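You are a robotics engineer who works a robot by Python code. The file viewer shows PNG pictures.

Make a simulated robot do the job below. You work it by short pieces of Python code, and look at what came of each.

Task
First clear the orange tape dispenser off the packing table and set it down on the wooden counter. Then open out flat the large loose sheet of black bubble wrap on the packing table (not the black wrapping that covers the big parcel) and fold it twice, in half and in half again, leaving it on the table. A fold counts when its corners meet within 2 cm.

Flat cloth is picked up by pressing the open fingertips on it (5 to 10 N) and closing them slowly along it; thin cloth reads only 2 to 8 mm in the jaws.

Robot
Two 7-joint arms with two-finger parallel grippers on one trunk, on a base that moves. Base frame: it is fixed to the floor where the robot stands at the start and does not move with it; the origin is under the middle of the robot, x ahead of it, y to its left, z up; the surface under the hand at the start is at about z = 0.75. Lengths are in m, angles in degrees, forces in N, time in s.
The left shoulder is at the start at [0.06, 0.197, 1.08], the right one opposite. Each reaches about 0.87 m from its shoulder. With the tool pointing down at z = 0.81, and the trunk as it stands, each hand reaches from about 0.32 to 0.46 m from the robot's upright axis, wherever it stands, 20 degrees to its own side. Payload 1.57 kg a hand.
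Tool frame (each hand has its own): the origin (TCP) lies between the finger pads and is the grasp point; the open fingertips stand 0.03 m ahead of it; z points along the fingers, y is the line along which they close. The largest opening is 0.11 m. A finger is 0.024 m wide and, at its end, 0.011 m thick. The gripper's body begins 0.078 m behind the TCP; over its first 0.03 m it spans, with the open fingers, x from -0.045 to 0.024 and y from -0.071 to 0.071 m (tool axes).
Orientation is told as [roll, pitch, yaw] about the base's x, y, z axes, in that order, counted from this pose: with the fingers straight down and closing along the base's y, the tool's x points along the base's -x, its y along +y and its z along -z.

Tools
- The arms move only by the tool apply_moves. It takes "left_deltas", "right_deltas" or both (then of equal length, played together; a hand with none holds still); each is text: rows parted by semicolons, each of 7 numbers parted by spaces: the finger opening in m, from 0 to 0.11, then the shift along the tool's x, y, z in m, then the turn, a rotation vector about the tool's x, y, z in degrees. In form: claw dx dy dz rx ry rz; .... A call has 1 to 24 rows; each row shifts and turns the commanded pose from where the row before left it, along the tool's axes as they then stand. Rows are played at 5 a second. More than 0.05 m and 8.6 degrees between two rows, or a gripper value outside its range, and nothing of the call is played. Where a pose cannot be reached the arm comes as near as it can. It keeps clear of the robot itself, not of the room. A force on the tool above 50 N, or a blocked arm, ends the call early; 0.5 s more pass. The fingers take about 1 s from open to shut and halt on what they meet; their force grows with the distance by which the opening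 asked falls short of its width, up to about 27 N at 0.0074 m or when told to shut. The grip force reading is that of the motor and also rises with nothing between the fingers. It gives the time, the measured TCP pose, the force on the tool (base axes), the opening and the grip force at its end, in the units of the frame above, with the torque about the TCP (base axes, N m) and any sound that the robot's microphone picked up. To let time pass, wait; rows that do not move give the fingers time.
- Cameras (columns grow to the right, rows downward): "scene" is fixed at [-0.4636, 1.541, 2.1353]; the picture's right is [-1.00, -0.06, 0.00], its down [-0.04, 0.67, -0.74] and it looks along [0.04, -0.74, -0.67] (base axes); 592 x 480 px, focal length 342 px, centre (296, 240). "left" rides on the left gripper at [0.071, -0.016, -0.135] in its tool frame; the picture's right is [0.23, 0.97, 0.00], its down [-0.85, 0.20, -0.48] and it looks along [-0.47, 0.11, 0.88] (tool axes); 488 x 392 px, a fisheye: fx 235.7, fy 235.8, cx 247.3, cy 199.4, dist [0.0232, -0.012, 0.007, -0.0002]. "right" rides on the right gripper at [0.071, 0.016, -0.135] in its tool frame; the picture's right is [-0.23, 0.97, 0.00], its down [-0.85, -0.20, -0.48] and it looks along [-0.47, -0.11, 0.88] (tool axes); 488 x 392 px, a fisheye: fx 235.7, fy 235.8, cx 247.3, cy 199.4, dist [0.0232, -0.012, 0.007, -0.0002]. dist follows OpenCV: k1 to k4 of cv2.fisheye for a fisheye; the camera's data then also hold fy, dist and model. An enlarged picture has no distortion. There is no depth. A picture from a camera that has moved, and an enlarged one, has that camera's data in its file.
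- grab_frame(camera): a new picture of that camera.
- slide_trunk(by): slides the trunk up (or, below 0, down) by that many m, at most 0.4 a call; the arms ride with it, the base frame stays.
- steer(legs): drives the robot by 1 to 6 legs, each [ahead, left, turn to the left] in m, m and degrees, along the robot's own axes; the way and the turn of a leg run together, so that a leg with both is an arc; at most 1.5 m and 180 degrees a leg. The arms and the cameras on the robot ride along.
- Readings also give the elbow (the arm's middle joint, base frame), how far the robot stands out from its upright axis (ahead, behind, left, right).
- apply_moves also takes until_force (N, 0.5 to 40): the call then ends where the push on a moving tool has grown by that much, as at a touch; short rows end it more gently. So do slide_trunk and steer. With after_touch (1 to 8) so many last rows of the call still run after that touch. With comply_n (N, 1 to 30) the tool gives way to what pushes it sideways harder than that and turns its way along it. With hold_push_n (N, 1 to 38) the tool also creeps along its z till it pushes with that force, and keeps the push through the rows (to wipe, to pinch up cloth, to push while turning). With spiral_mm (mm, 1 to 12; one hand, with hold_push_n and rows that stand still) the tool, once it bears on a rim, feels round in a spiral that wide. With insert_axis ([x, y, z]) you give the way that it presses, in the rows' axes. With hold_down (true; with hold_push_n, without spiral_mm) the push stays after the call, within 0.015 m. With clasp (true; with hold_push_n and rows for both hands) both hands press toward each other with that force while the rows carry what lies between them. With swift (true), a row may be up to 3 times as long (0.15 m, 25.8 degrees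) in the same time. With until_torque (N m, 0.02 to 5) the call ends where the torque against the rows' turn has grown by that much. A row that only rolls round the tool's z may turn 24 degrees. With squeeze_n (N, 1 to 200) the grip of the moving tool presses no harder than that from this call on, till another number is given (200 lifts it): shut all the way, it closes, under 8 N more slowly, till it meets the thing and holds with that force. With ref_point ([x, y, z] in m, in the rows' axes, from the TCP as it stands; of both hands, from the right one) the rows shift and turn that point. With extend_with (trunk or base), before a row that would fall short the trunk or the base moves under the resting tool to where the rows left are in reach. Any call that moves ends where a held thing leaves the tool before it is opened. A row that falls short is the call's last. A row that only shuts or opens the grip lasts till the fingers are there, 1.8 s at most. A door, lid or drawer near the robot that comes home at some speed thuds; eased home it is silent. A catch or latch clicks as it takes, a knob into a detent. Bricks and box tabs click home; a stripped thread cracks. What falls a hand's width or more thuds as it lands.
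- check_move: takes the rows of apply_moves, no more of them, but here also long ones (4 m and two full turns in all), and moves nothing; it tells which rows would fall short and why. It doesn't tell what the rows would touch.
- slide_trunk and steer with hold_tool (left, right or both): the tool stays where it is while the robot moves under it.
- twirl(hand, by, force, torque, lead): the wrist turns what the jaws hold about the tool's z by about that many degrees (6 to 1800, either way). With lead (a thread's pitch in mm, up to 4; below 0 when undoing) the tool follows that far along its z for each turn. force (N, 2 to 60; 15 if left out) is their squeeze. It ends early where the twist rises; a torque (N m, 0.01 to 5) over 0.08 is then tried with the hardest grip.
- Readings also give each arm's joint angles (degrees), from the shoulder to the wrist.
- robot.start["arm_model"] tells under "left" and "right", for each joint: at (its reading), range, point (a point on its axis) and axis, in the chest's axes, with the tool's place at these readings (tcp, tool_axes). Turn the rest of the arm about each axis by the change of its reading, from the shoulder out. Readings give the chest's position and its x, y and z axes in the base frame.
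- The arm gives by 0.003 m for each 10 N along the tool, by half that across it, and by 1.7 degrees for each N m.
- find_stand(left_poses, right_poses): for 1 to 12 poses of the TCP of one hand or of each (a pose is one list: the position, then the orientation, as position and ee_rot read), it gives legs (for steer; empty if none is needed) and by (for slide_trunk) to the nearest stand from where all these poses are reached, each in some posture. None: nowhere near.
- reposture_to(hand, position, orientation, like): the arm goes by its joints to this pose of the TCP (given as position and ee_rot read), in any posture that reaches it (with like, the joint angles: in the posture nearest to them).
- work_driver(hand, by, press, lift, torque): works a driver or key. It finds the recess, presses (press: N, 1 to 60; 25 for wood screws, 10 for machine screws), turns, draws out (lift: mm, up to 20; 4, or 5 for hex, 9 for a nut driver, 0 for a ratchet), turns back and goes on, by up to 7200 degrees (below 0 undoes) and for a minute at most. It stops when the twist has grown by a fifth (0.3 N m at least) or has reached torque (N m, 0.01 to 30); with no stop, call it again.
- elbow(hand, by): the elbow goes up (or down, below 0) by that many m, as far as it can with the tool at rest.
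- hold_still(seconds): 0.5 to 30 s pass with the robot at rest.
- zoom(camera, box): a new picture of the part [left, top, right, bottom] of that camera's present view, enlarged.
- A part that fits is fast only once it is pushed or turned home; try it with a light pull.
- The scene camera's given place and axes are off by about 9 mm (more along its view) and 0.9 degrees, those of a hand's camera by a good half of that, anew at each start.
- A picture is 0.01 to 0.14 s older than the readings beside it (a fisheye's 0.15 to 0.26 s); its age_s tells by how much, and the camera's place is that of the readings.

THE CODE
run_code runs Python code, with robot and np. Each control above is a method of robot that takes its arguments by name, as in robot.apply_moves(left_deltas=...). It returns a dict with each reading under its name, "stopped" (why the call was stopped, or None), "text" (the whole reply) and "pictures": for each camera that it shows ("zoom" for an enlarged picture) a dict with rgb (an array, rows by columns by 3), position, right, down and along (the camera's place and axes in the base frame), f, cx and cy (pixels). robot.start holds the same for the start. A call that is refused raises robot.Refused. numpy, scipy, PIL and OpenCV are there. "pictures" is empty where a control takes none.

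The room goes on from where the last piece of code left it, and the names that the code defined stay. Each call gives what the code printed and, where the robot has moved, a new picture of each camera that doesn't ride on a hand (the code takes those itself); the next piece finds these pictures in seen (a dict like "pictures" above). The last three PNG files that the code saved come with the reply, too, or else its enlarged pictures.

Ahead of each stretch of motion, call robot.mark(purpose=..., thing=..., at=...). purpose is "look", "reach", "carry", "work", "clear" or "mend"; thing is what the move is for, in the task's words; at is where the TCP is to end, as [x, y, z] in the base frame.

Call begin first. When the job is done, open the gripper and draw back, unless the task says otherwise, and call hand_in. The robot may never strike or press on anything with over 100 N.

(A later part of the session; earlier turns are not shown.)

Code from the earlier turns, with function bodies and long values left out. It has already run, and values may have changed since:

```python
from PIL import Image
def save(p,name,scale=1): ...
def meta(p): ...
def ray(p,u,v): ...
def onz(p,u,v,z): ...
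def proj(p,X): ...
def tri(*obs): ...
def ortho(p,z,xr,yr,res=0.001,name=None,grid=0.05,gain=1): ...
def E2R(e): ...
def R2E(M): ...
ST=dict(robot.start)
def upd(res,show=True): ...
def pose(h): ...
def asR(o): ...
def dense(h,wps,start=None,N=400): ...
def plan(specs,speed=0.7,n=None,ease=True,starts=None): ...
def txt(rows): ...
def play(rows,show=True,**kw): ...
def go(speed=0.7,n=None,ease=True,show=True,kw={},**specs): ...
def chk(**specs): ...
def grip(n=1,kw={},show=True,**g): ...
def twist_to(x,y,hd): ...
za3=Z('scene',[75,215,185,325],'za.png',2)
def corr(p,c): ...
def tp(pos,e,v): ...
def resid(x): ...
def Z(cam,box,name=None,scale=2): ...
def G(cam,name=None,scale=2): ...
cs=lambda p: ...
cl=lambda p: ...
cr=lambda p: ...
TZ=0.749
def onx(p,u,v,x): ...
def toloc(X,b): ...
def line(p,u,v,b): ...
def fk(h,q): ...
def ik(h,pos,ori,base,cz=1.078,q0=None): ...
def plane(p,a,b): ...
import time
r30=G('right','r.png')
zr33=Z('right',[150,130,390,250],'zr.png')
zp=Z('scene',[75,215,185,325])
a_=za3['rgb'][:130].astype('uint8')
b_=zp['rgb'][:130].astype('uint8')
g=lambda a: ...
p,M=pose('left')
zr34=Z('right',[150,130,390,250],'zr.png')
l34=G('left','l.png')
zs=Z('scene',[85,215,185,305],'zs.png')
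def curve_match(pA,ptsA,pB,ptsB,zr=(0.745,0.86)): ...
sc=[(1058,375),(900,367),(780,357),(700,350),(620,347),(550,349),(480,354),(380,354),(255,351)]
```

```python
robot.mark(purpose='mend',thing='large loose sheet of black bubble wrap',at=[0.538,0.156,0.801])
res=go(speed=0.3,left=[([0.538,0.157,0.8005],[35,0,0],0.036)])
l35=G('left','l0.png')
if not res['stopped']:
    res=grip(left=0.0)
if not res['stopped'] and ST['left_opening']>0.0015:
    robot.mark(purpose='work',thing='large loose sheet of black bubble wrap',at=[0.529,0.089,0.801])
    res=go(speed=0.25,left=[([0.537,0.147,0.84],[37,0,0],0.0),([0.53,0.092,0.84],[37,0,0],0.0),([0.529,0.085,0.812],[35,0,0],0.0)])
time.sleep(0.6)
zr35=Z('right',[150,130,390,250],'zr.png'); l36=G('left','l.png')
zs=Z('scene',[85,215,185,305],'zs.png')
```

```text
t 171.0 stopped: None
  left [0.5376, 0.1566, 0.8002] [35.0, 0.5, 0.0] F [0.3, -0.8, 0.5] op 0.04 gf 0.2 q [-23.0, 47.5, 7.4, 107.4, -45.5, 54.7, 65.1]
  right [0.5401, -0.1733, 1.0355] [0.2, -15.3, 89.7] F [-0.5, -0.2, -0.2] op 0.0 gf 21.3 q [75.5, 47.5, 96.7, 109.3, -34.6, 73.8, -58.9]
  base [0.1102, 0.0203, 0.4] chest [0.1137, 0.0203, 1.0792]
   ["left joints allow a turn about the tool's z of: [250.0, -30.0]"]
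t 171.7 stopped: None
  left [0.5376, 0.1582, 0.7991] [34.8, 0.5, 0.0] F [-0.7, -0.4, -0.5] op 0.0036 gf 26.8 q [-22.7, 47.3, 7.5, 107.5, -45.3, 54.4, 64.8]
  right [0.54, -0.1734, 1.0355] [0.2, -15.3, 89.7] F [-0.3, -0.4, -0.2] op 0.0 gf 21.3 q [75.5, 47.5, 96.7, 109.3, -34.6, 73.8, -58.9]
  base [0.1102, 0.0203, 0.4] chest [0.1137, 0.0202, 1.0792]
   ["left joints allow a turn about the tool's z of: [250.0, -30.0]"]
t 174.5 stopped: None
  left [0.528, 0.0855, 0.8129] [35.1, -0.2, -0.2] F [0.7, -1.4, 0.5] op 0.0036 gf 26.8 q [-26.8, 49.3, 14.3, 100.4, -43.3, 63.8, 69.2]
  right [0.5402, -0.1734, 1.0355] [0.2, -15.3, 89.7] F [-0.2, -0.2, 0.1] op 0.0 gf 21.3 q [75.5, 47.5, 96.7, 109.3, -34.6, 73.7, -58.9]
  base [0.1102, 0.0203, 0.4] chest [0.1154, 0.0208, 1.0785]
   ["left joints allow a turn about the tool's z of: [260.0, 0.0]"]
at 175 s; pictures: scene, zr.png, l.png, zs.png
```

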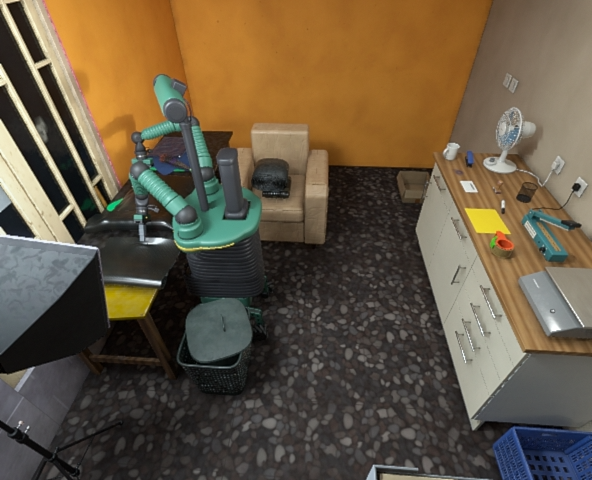

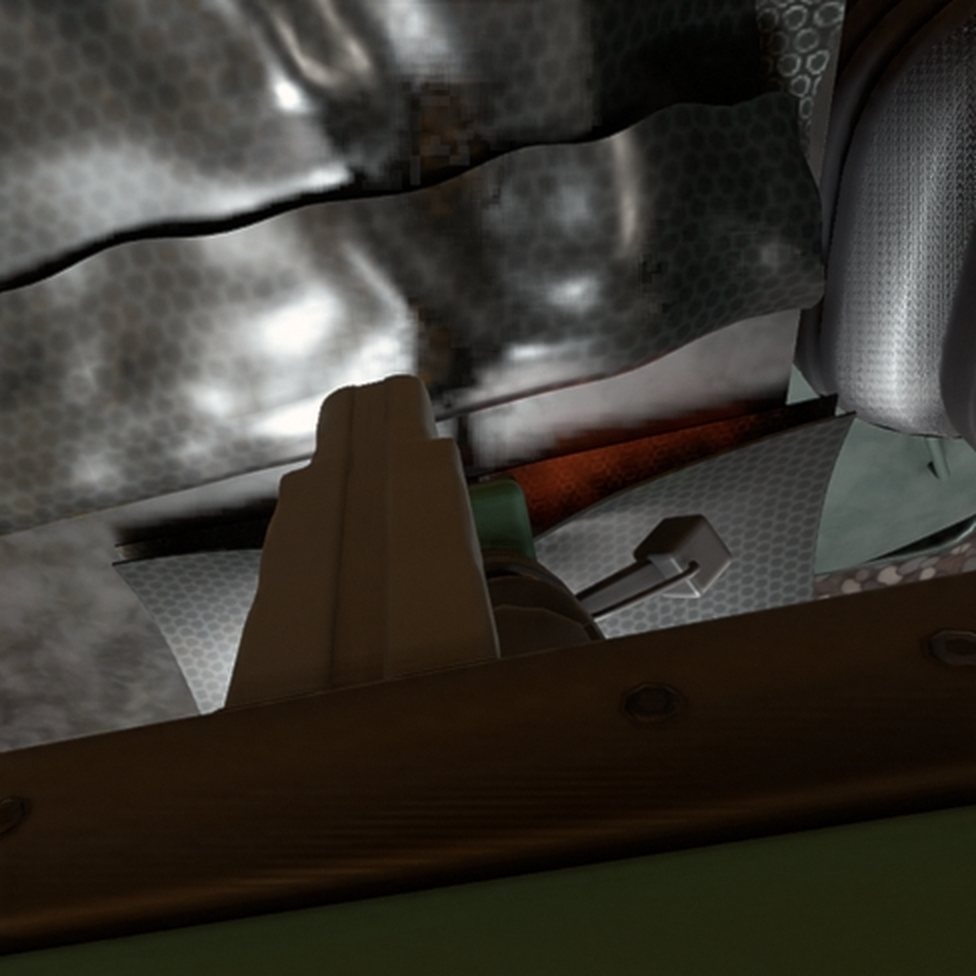

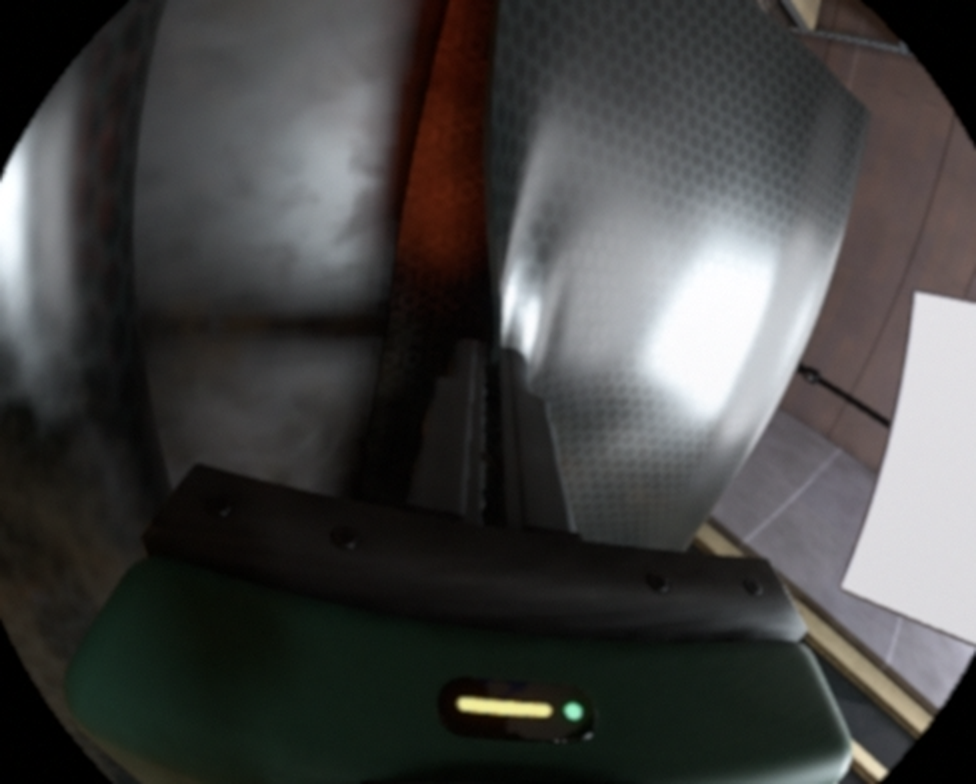

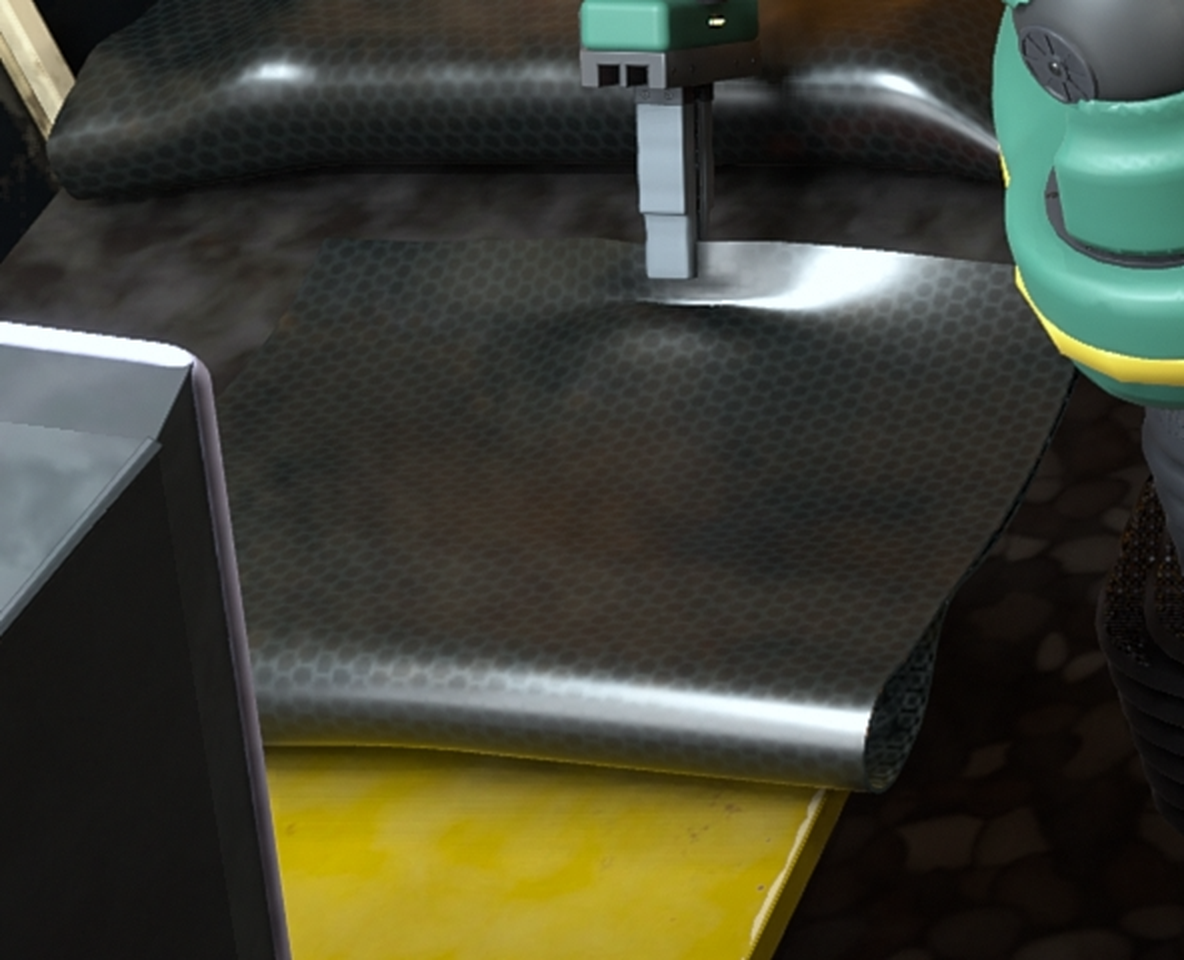

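```python
print('top far',tri((zr35,112/2,563/2),(zs,322/2,240/2)),'bottom far',onz(zr35,115/2,546/2,0.754))
print('bottom near',onz(zr35,837/2,394/2,0.751),[onz(zr35,857/2,412/2,z).round(4) for z in (0.755,0.765,0.775)])
print(curve_match(zr35,[(800,425),(700,457),(620,492)],zs,[(700,243),(780,241),(850,248),(930,258),(1010,266),(1100,275)]))
```

```text
top far (array([0.7538, 0.0664, 0.7747]), [0.0008, 0.0008]) bottom far [0.75686351 0.07064016 0.754     ]
bottom near [0.30390041 0.07797358 0.751     ] [array([0.2923, 0.0918, 0.755 ]), array([0.2981, 0.0826, 0.765 ]), array([0.304 , 0.0734, 0.775 ])]
[[0.3352 0.0739 0.775  0.289 ]
 [0.3936 0.0755 0.782  0.3312]
 [0.4422 0.0795 0.7925 0.2378]]
at 175 s; pictures: none, as the robot has not moved
```

```python
res=go(n=4,left=[([0.532,0.087,0.797],[35,0,0],0.0)],show=False)
robot.mark(purpose='clear',thing='large loose sheet of black bubble wrap',at=[0.53,0.08,0.93])
res=go(n=3,ease=False,left=[([0.532,0.088,0.80],None,0.028)],show=False)
res=go(speed=0.45,left=[([0.532,0.066,0.85],[33,0,0],0.03),([0.53,0.14,0.94],[15,0,0],0.05)])
time.sleep(0.6)
zr36=Z('right',[150,130,390,250],'zr.png'); l37=G('left','l.png')
zs=Z('scene',[85,215,185,305],'zs.png')
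```

```text
t 180.1 stopped: None
  left [0.5308, 0.1418, 0.9405] [15.0, 0.0, -0.4] F [-0.3, -0.1, -0.2] op 0.0504 gf 0.0 q [-3.9, 20.1, 20.9, 114.3, -25.5, 55.8, 39.3]
  right [0.5397, -0.1729, 1.0358] [0.2, -15.3, 89.7] F [-0.7, 0.0, 0.0] op 0.0 gf 21.4 q [75.5, 47.6, 96.6, 109.2, -34.7, 73.8, -59.0]
  base [0.1102, 0.0203, 0.4] chest [0.1123, 0.0212, 1.08]
   ["left joints allow a turn about the tool's z of: [240.0, -140.0]"]
at 180 s; pictures: scene, zr.png, l.png, zs.png
```

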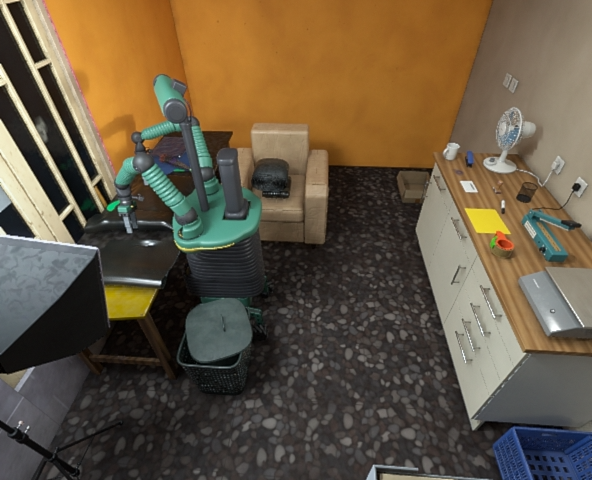

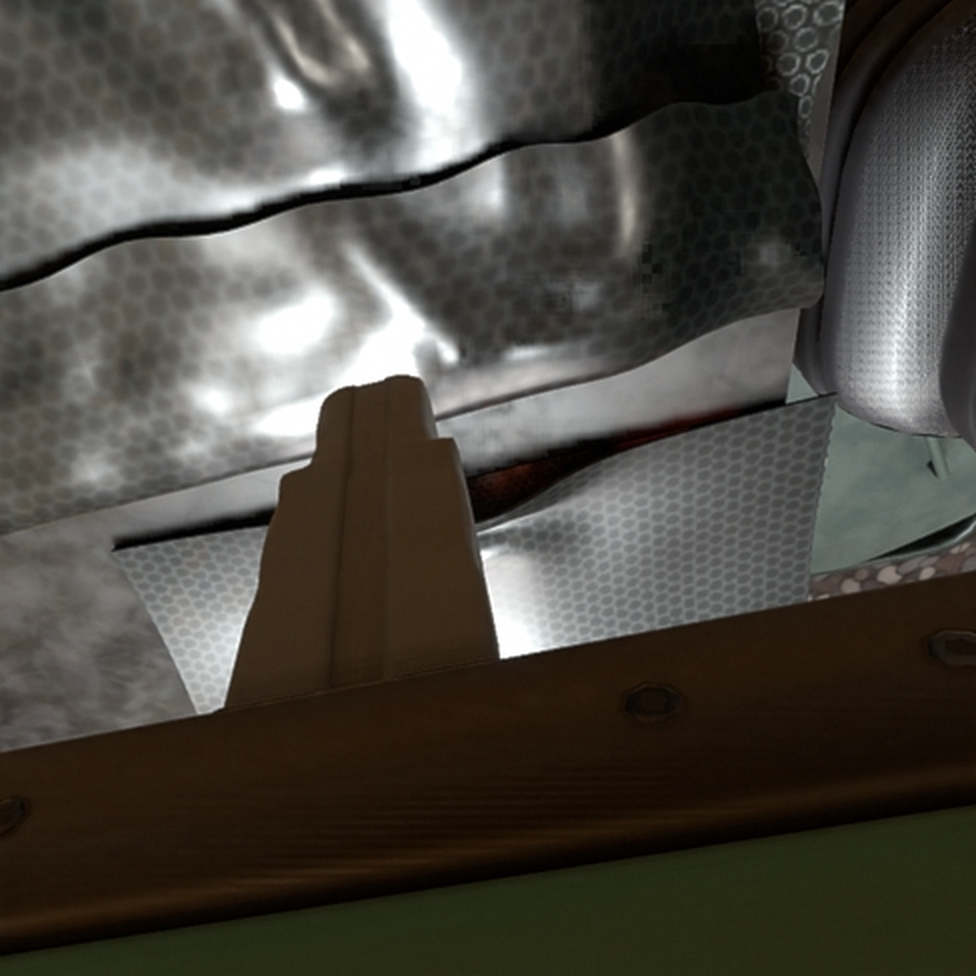

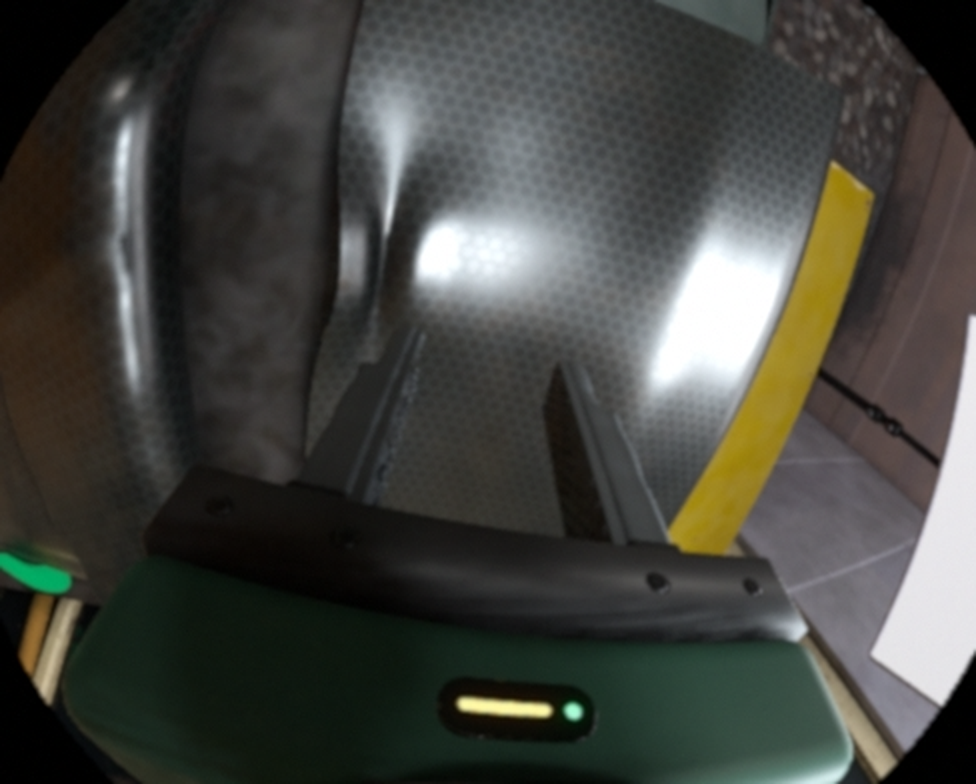

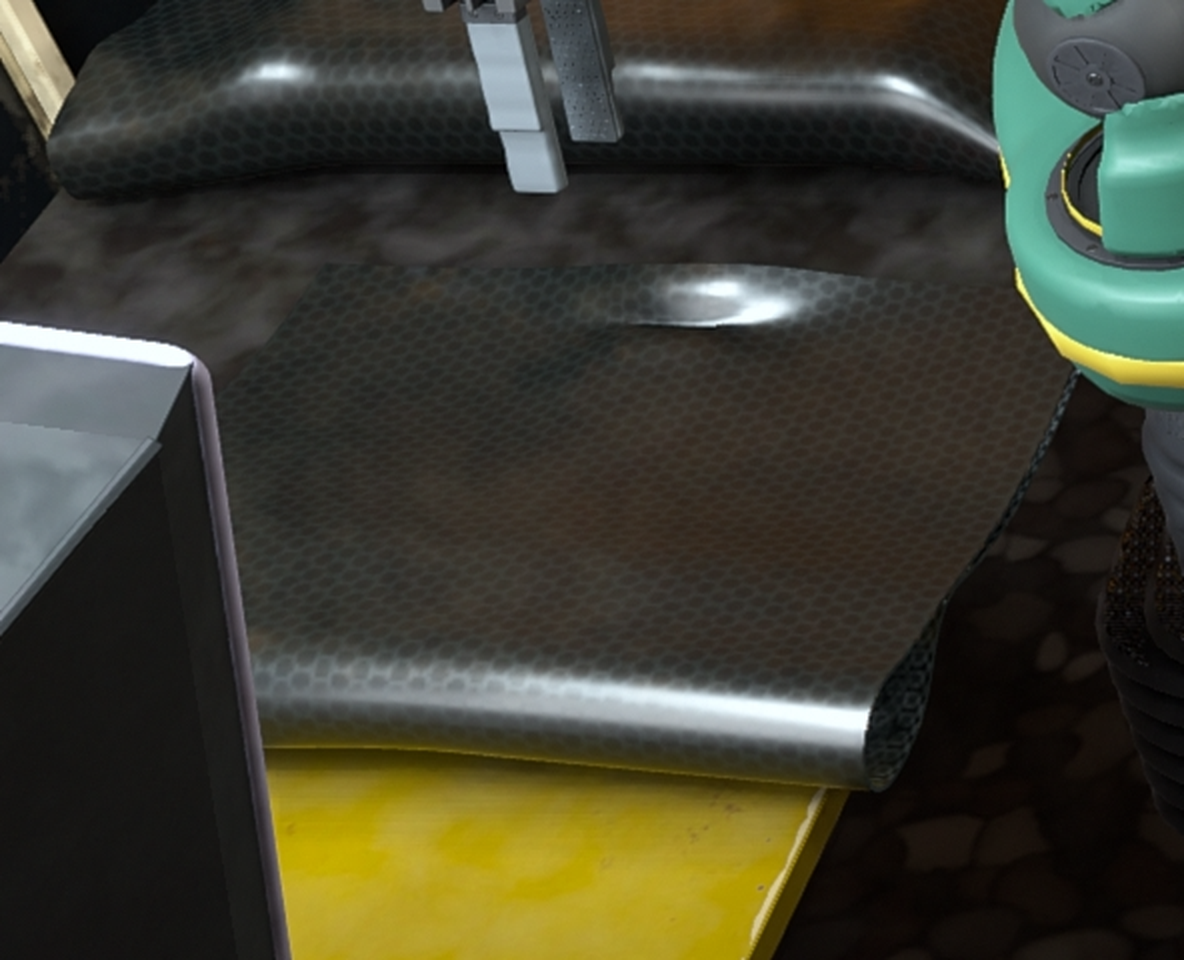

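```python
zc1=Z('right',[335,145,385,185],'c1.png'); zc2=Z('right',[155,185,205,225],'c2.png')
zs6=Z('scene',[140,250,175,298],'zs.png')
print('top far',tri((zr36,112/2,551/2),(zs,322/2,263/2)))
print('near',onz(zr36,833/2,396/2,0.756))
for u,v in [(877,793),(866,740),(878,695),(905,660),(945,600),(1000,520),(1075,372)]: print(onx(zs,u/2,v/2,0.308).round(3))
print('tube apex',[onz(l37,u/2,v/2,0.775).round(3) for u,v in [(838,90),(800,255),(745,400),(680,520)]])
print('tube bottom',[onz(zs,u/2,v/2,0.755).round(3) for u,v in [(870,792),(600,765),(430,748),(265,745)]])
```

```text
top far (array([0.7577, 0.07  , 0.7603]), [0.0008, 0.0008])
near [0.30844256 0.07512307 0.756     ]
[0.308 0.438 0.762]
[0.308 0.43  0.792]
[0.308 0.407 0.799]
[0.308 0.376 0.79 ]
[0.308 0.325 0.778]
[0.308 0.252 0.76 ]
[0.308 0.13  0.751]
tube apex [array([0.288, 0.454, 0.775]), array([0.448, 0.469, 0.775]), array([0.602, 0.477, 0.775]), array([0.765, 0.474, 0.775])]
tube bottom [array([0.316, 0.432, 0.755]), array([0.455, 0.421, 0.755]), array([0.544, 0.414, 0.755]), array([0.628, 0.416, 0.755])]
at 180 s; pictures: c1.png, c2.png, zs.png
```

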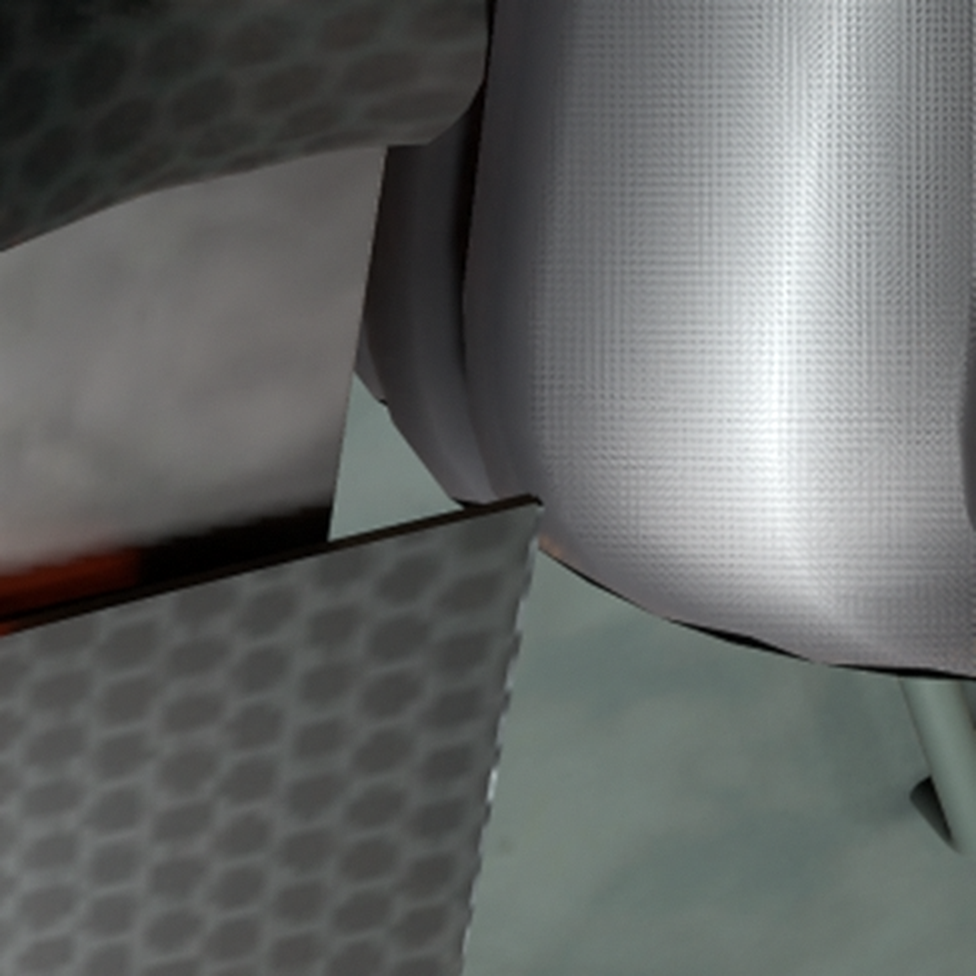

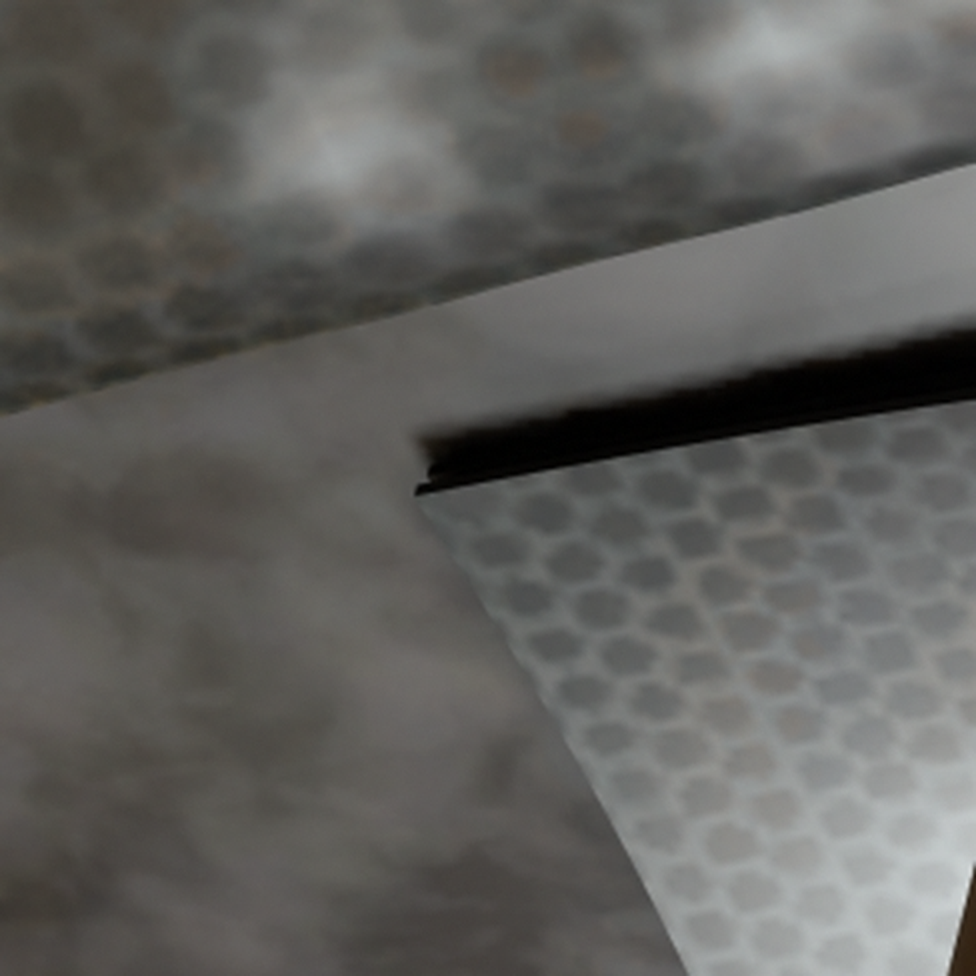

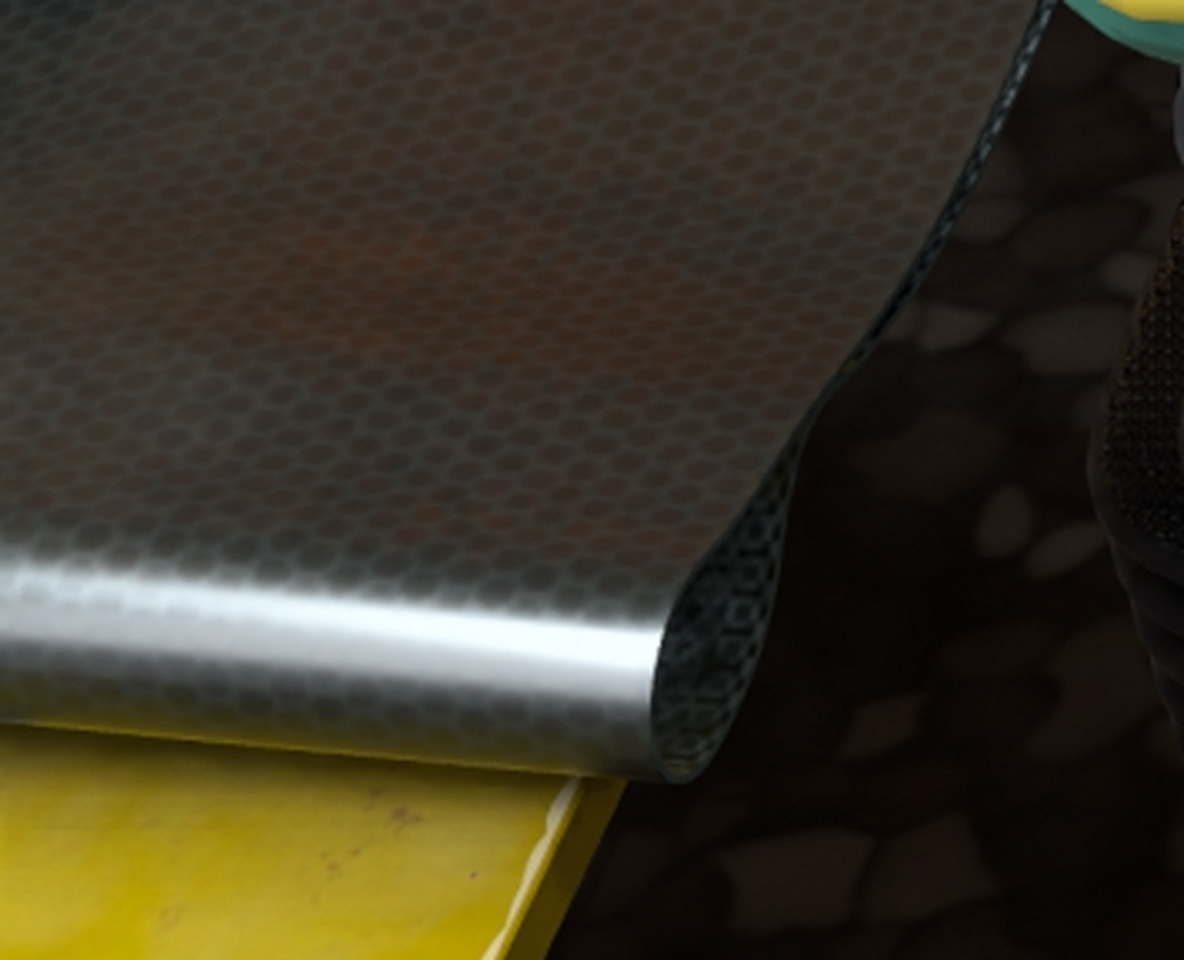

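```python
robot.mark(purpose='reach',thing='large loose sheet of black bubble wrap',at=[0.533,0.405,0.83])
WL=[([0.533,0.33,0.95],[0,0,-60],0.015),([0.533,0.40,0.91],[0,0,-90],0.0)]
chk(left=WL+[([0.533,0.415,0.785],None,None)])
res=go(speed=0.85,left=WL)
time.sleep(0.6)
l38=G('left','l.png')
zl38a=Z('left',[0,100,160,260],'zl.png'); zl38b=Z('left',[328,120,488,280],'zl2.png')
```

```text
every row is in reach
t 184.1 stopped: None
  left [0.5331, 0.3986, 0.9106] [0.0, 0.0, -90.0] F [-0.4, 0.1, -0.2] op 0.0002 gf 21.0 q [49.5, 26.5, 28.2, 111.1, -17.0, 46.3, -102.2]
  right [0.5394, -0.172, 1.0354] [0.2, -15.3, 89.7] F [0.0, -0.1, 0.1] op 0.0 gf 21.5 q [75.5, 47.6, 96.7, 109.1, -34.6, 73.9, -59.0]
  base [0.1102, 0.0203, 0.4] chest [0.1139, 0.0219, 1.0785]
   ["left joints allow a turn about the tool's z of: [110.0, -330.0]"]
at 184 s; pictures: scene, l.png, zl.png, zl2.png
```

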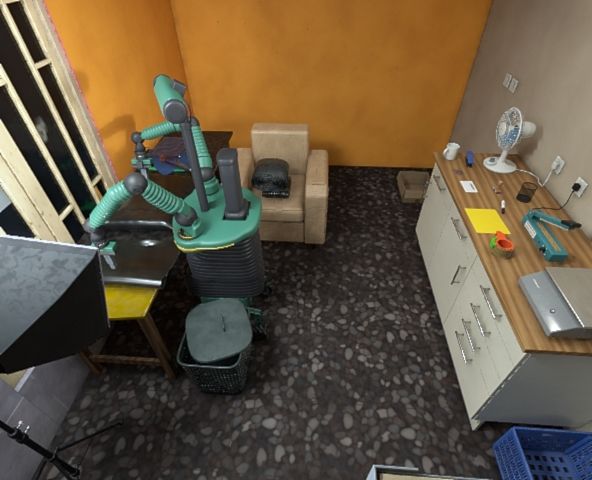

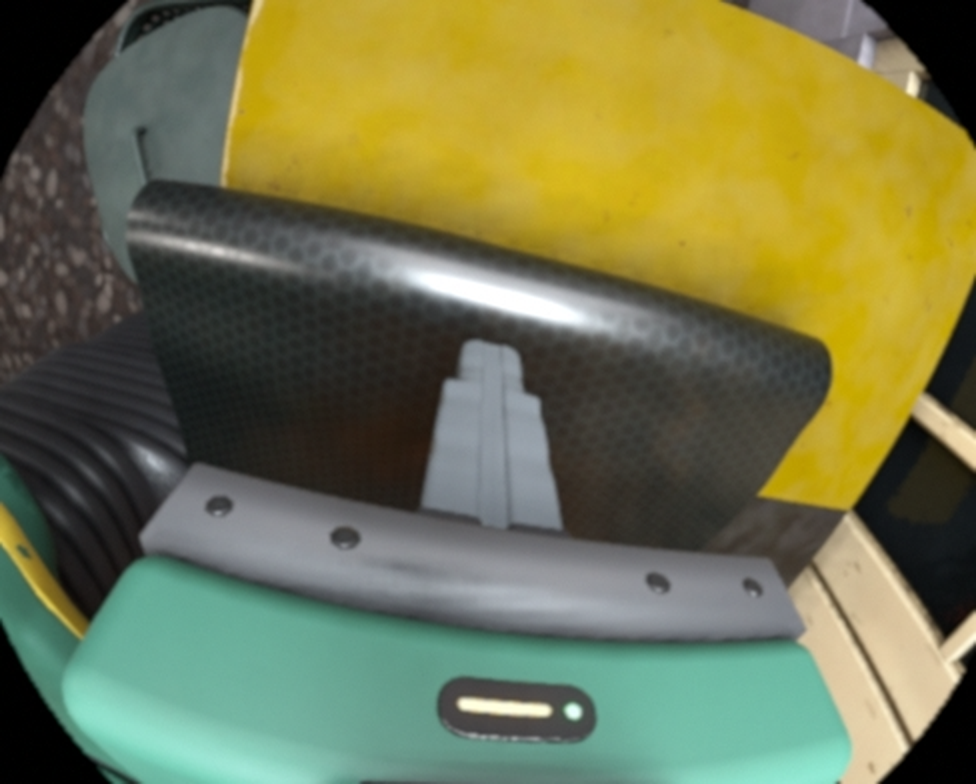

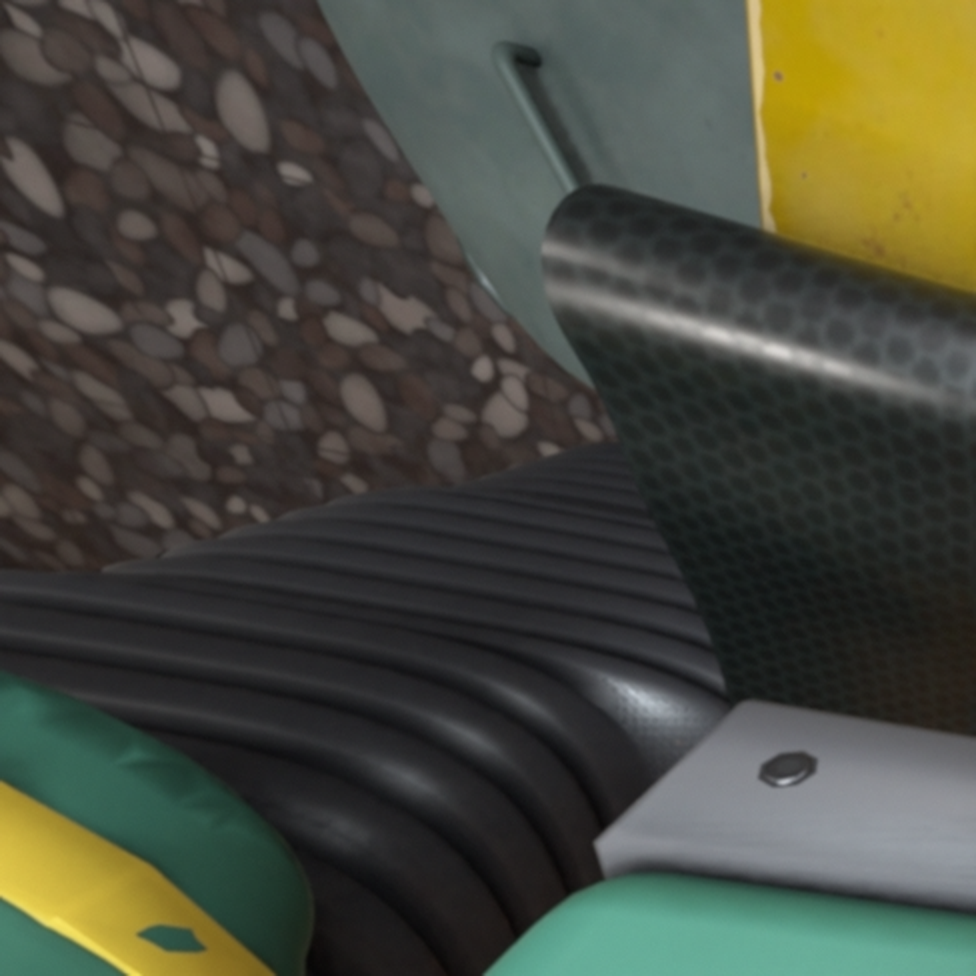

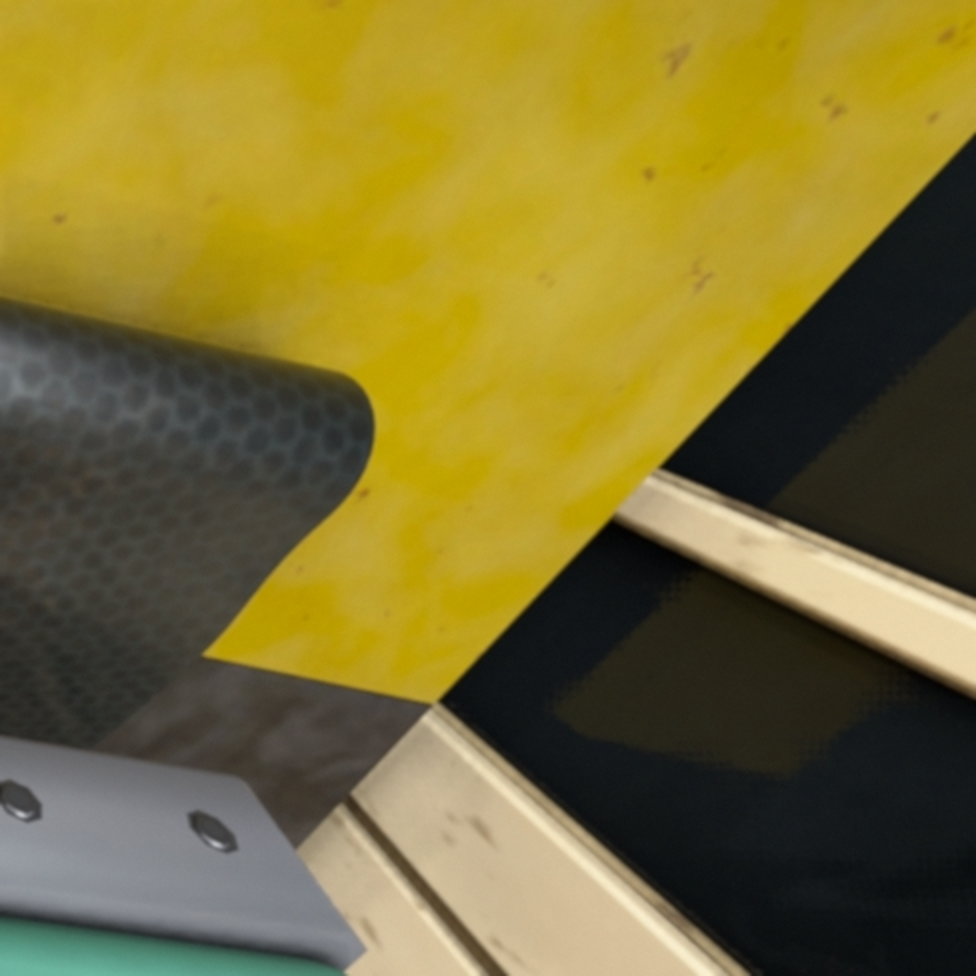

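```python
for z in (0.765,0.772):
    a_=onz(zl38a,595/2,184/2,z); b_=onz(zl38b,338/2,372/2,z); print(z,a_.round(4),b_.round(4),((a_+b_)/2).round(4),np.linalg.norm(a_-b_).round(4))
for z in (0.79,0.797):
    a_=onz(zl38a,542/2,258/2,z); b_=onz(zl38b,374/2,435/2,z); print(z,a_.round(4),b_.round(4),((a_+b_)/2).round(4),np.linalg.norm(a_-b_).round(4))
print('apex mid',onz(l38,500/2,244/2,0.768),'table edge',onz(zl38a,762/2,225/2,TZ))
```

```text
0.765 [0.2968 0.4385 0.765 ] [0.7752 0.4314 0.765 ] [0.536 0.435 0.765] 0.4784
0.772 [0.3024 0.4394 0.772 ] [0.7687 0.4325 0.772 ] [0.5355 0.4359 0.772 ] 0.4664
0.79 [0.295  0.4148 0.79  ] [0.7804 0.4162 0.79  ] [0.5377 0.4155 0.79  ] 0.4854
0.797 [0.3012 0.4165 0.797 ] [0.7732 0.4178 0.797 ] [0.5372 0.4171 0.797 ] 0.472
apex mid [0.53375918 0.43023747 0.768     ] table edge [0.3431746  0.43654334 0.749     ]
at 184 s; pictures: none, as the robot has not moved
```

```python
robot.mark(purpose='work',thing='large loose sheet of black bubble wrap',at=[0.535,0.423,0.787])
res=go(speed=0.5,left=[([0.535,0.409,0.836],[0,0,-90],0.0)],show=False)
res=go(n=10,ease=False,kw=dict(until_force=10),left=[([0.535,0.425,0.779],[0,0,-90],0.0)])
time.sleep(0.5)
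l39=G('left','l.png'); zr39=Z('right',[150,130,390,250],'zr.png')
zs=Z('scene',[85,215,185,305],'zs.png')
```

```text
t 188.5 stopped: stopped in row 10 (left hand): the force on the tool changed by as much as was asked; the commanded pose now lies on the row's line, as far along as the tool got
  left [0.5359, 0.4202, 0.7864] [0.1, 0.1, -90.0] F [0.6, 0.0, 3.1] op 0.0002 gf 21.0 q [44.5, 44.2, 19.4, 108.7, -26.4, 31.3, -97.7]
  right [0.5391, -0.1724, 1.0355] [0.2, -15.3, 89.7] F [-0.5, -0.3, -0.7] op 0.0 gf 21.1 q [75.5, 47.6, 96.7, 109.1, -34.6, 73.9, -59.0]
  base [0.1102, 0.0203, 0.4] chest [0.1135, 0.0216, 1.0785]
   ["left joints allow a turn about the tool's z of: [100.0, -340.0]", "stopped in row 10 (left hand): the force on the tool changed by as much as was asked; the commanded pose now lies on the row's line, as far along as the tool got"]
at 188 s; pictures: scene, l.png, zr.png, zs.png
```

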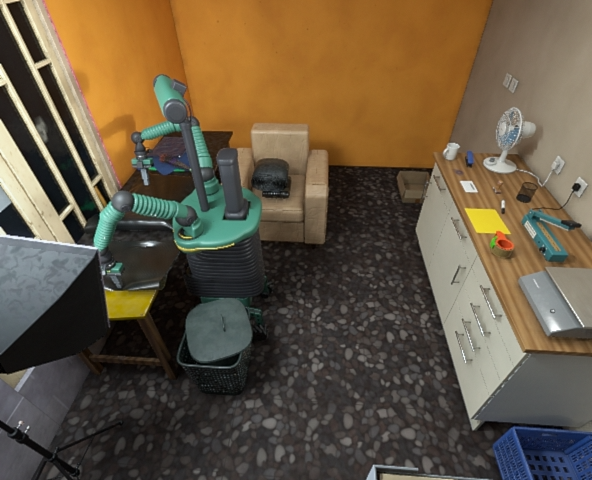

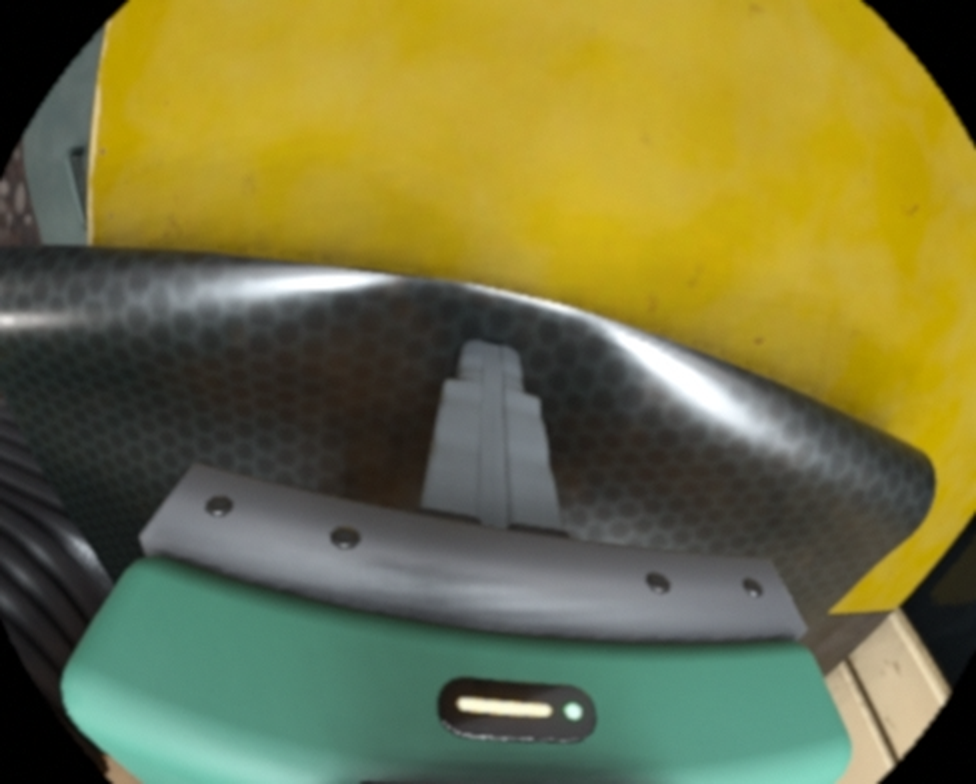

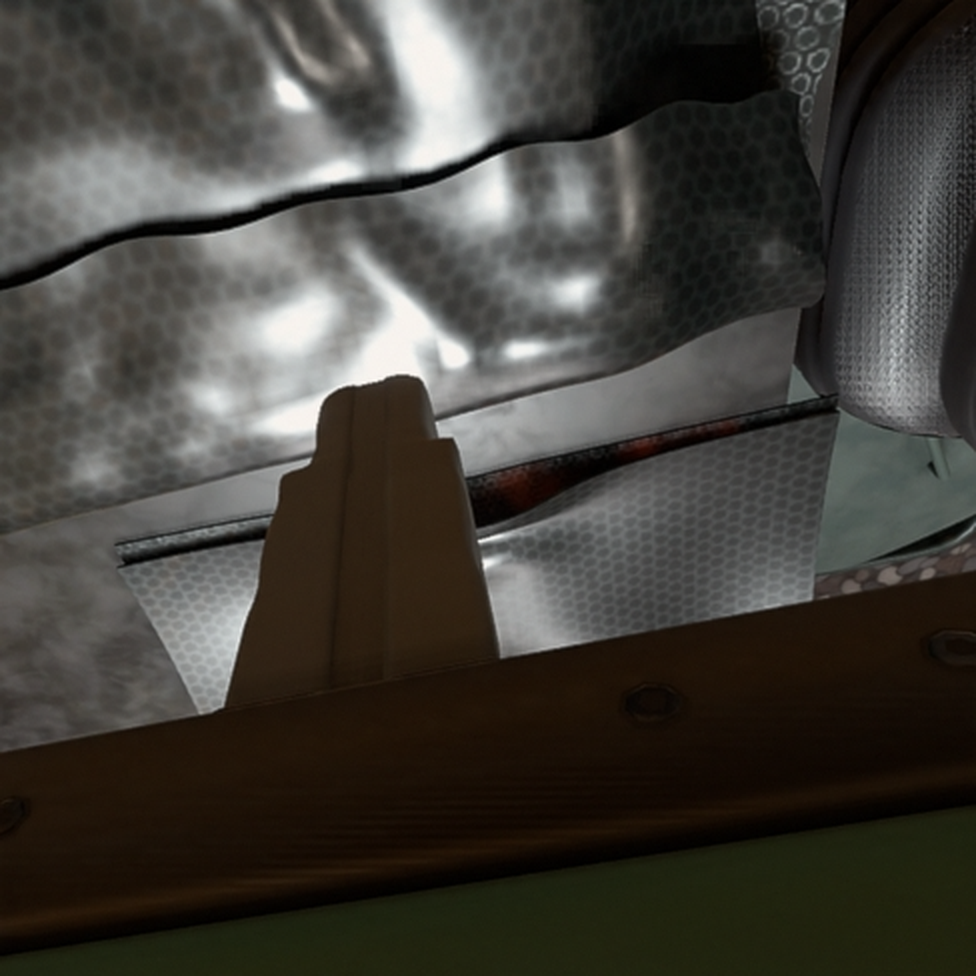

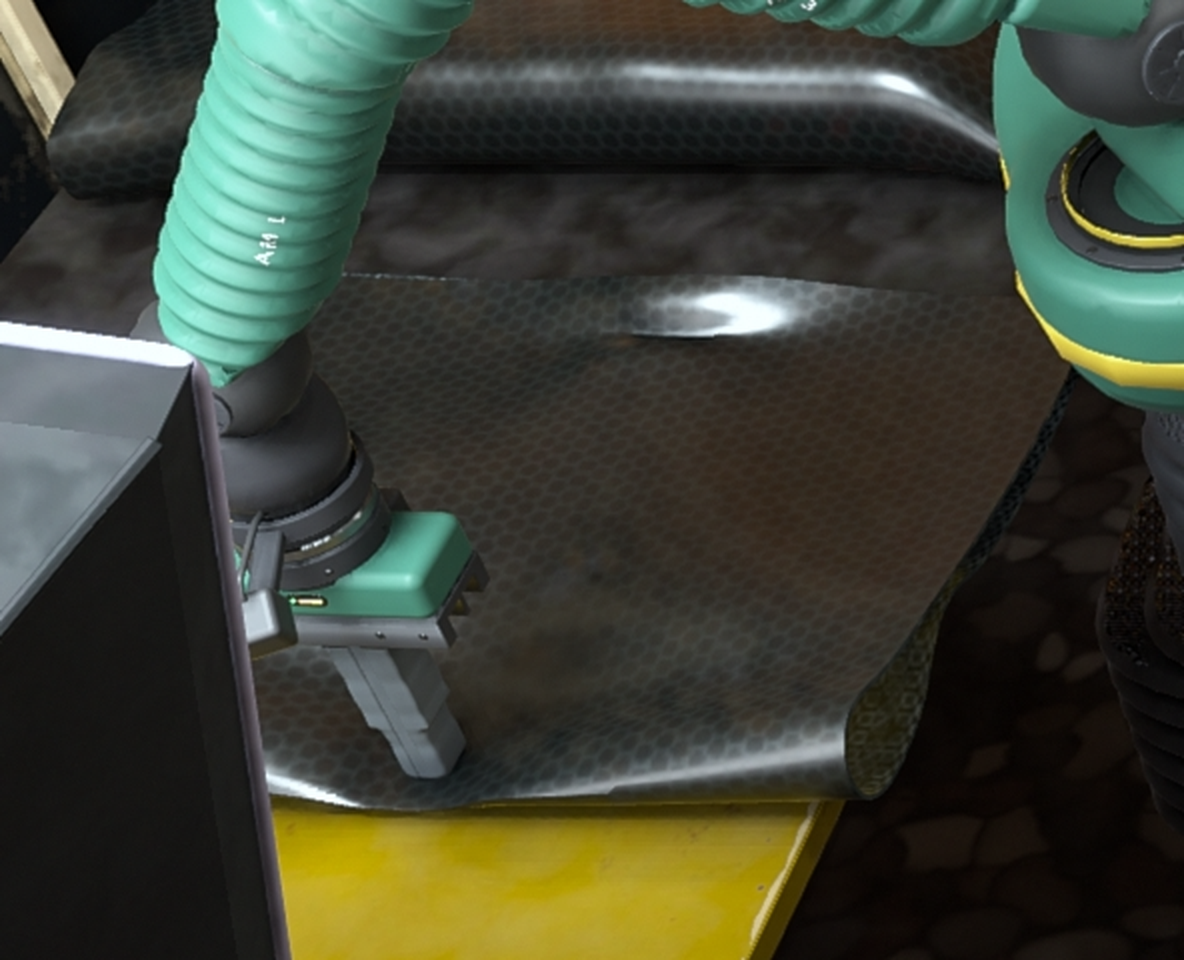

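```python
robot.mark(purpose='clear',thing='large loose sheet of black bubble wrap',at=[0.52,0.40,0.90])
res=go(speed=0.3,left=[([0.536,0.416,0.792],[0,0,-90],0.0),([0.536,0.403,0.815],[0,0,-90],0.0),([0.535,0.40,0.89],[0,0,-90],0.0)])
time.sleep(0.6)
l40=G('left','l.png'); zr40=Z('right',[150,130,390,250],'zr.png')
zs=Z('scene',[85,215,185,305],'zs.png')
```

```text
t 190.6 stopped: None
  left [0.5339, 0.4012, 0.8893] [0.0, 0.1, -90.0] F [-0.3, 0.5, -0.5] op 0.0002 gf 20.9 q [48.3, 29.3, 26.7, 111.2, -18.6, 43.6, -101.2]
  right [0.5393, -0.1722, 1.0355] [0.2, -15.3, 89.7] F [-0.7, -0.1, -0.5] op 0.0 gf 21.0 q [75.5, 47.6, 96.7, 109.1, -34.6, 73.9, -59.0]
  base [0.1102, 0.0203, 0.4] chest [0.1138, 0.0218, 1.0785]
   ["left joints allow a turn about the tool's z of: [100.0, -330.0]"]
at 191 s; pictures: scene, l.png, zr.png, zs.png
```

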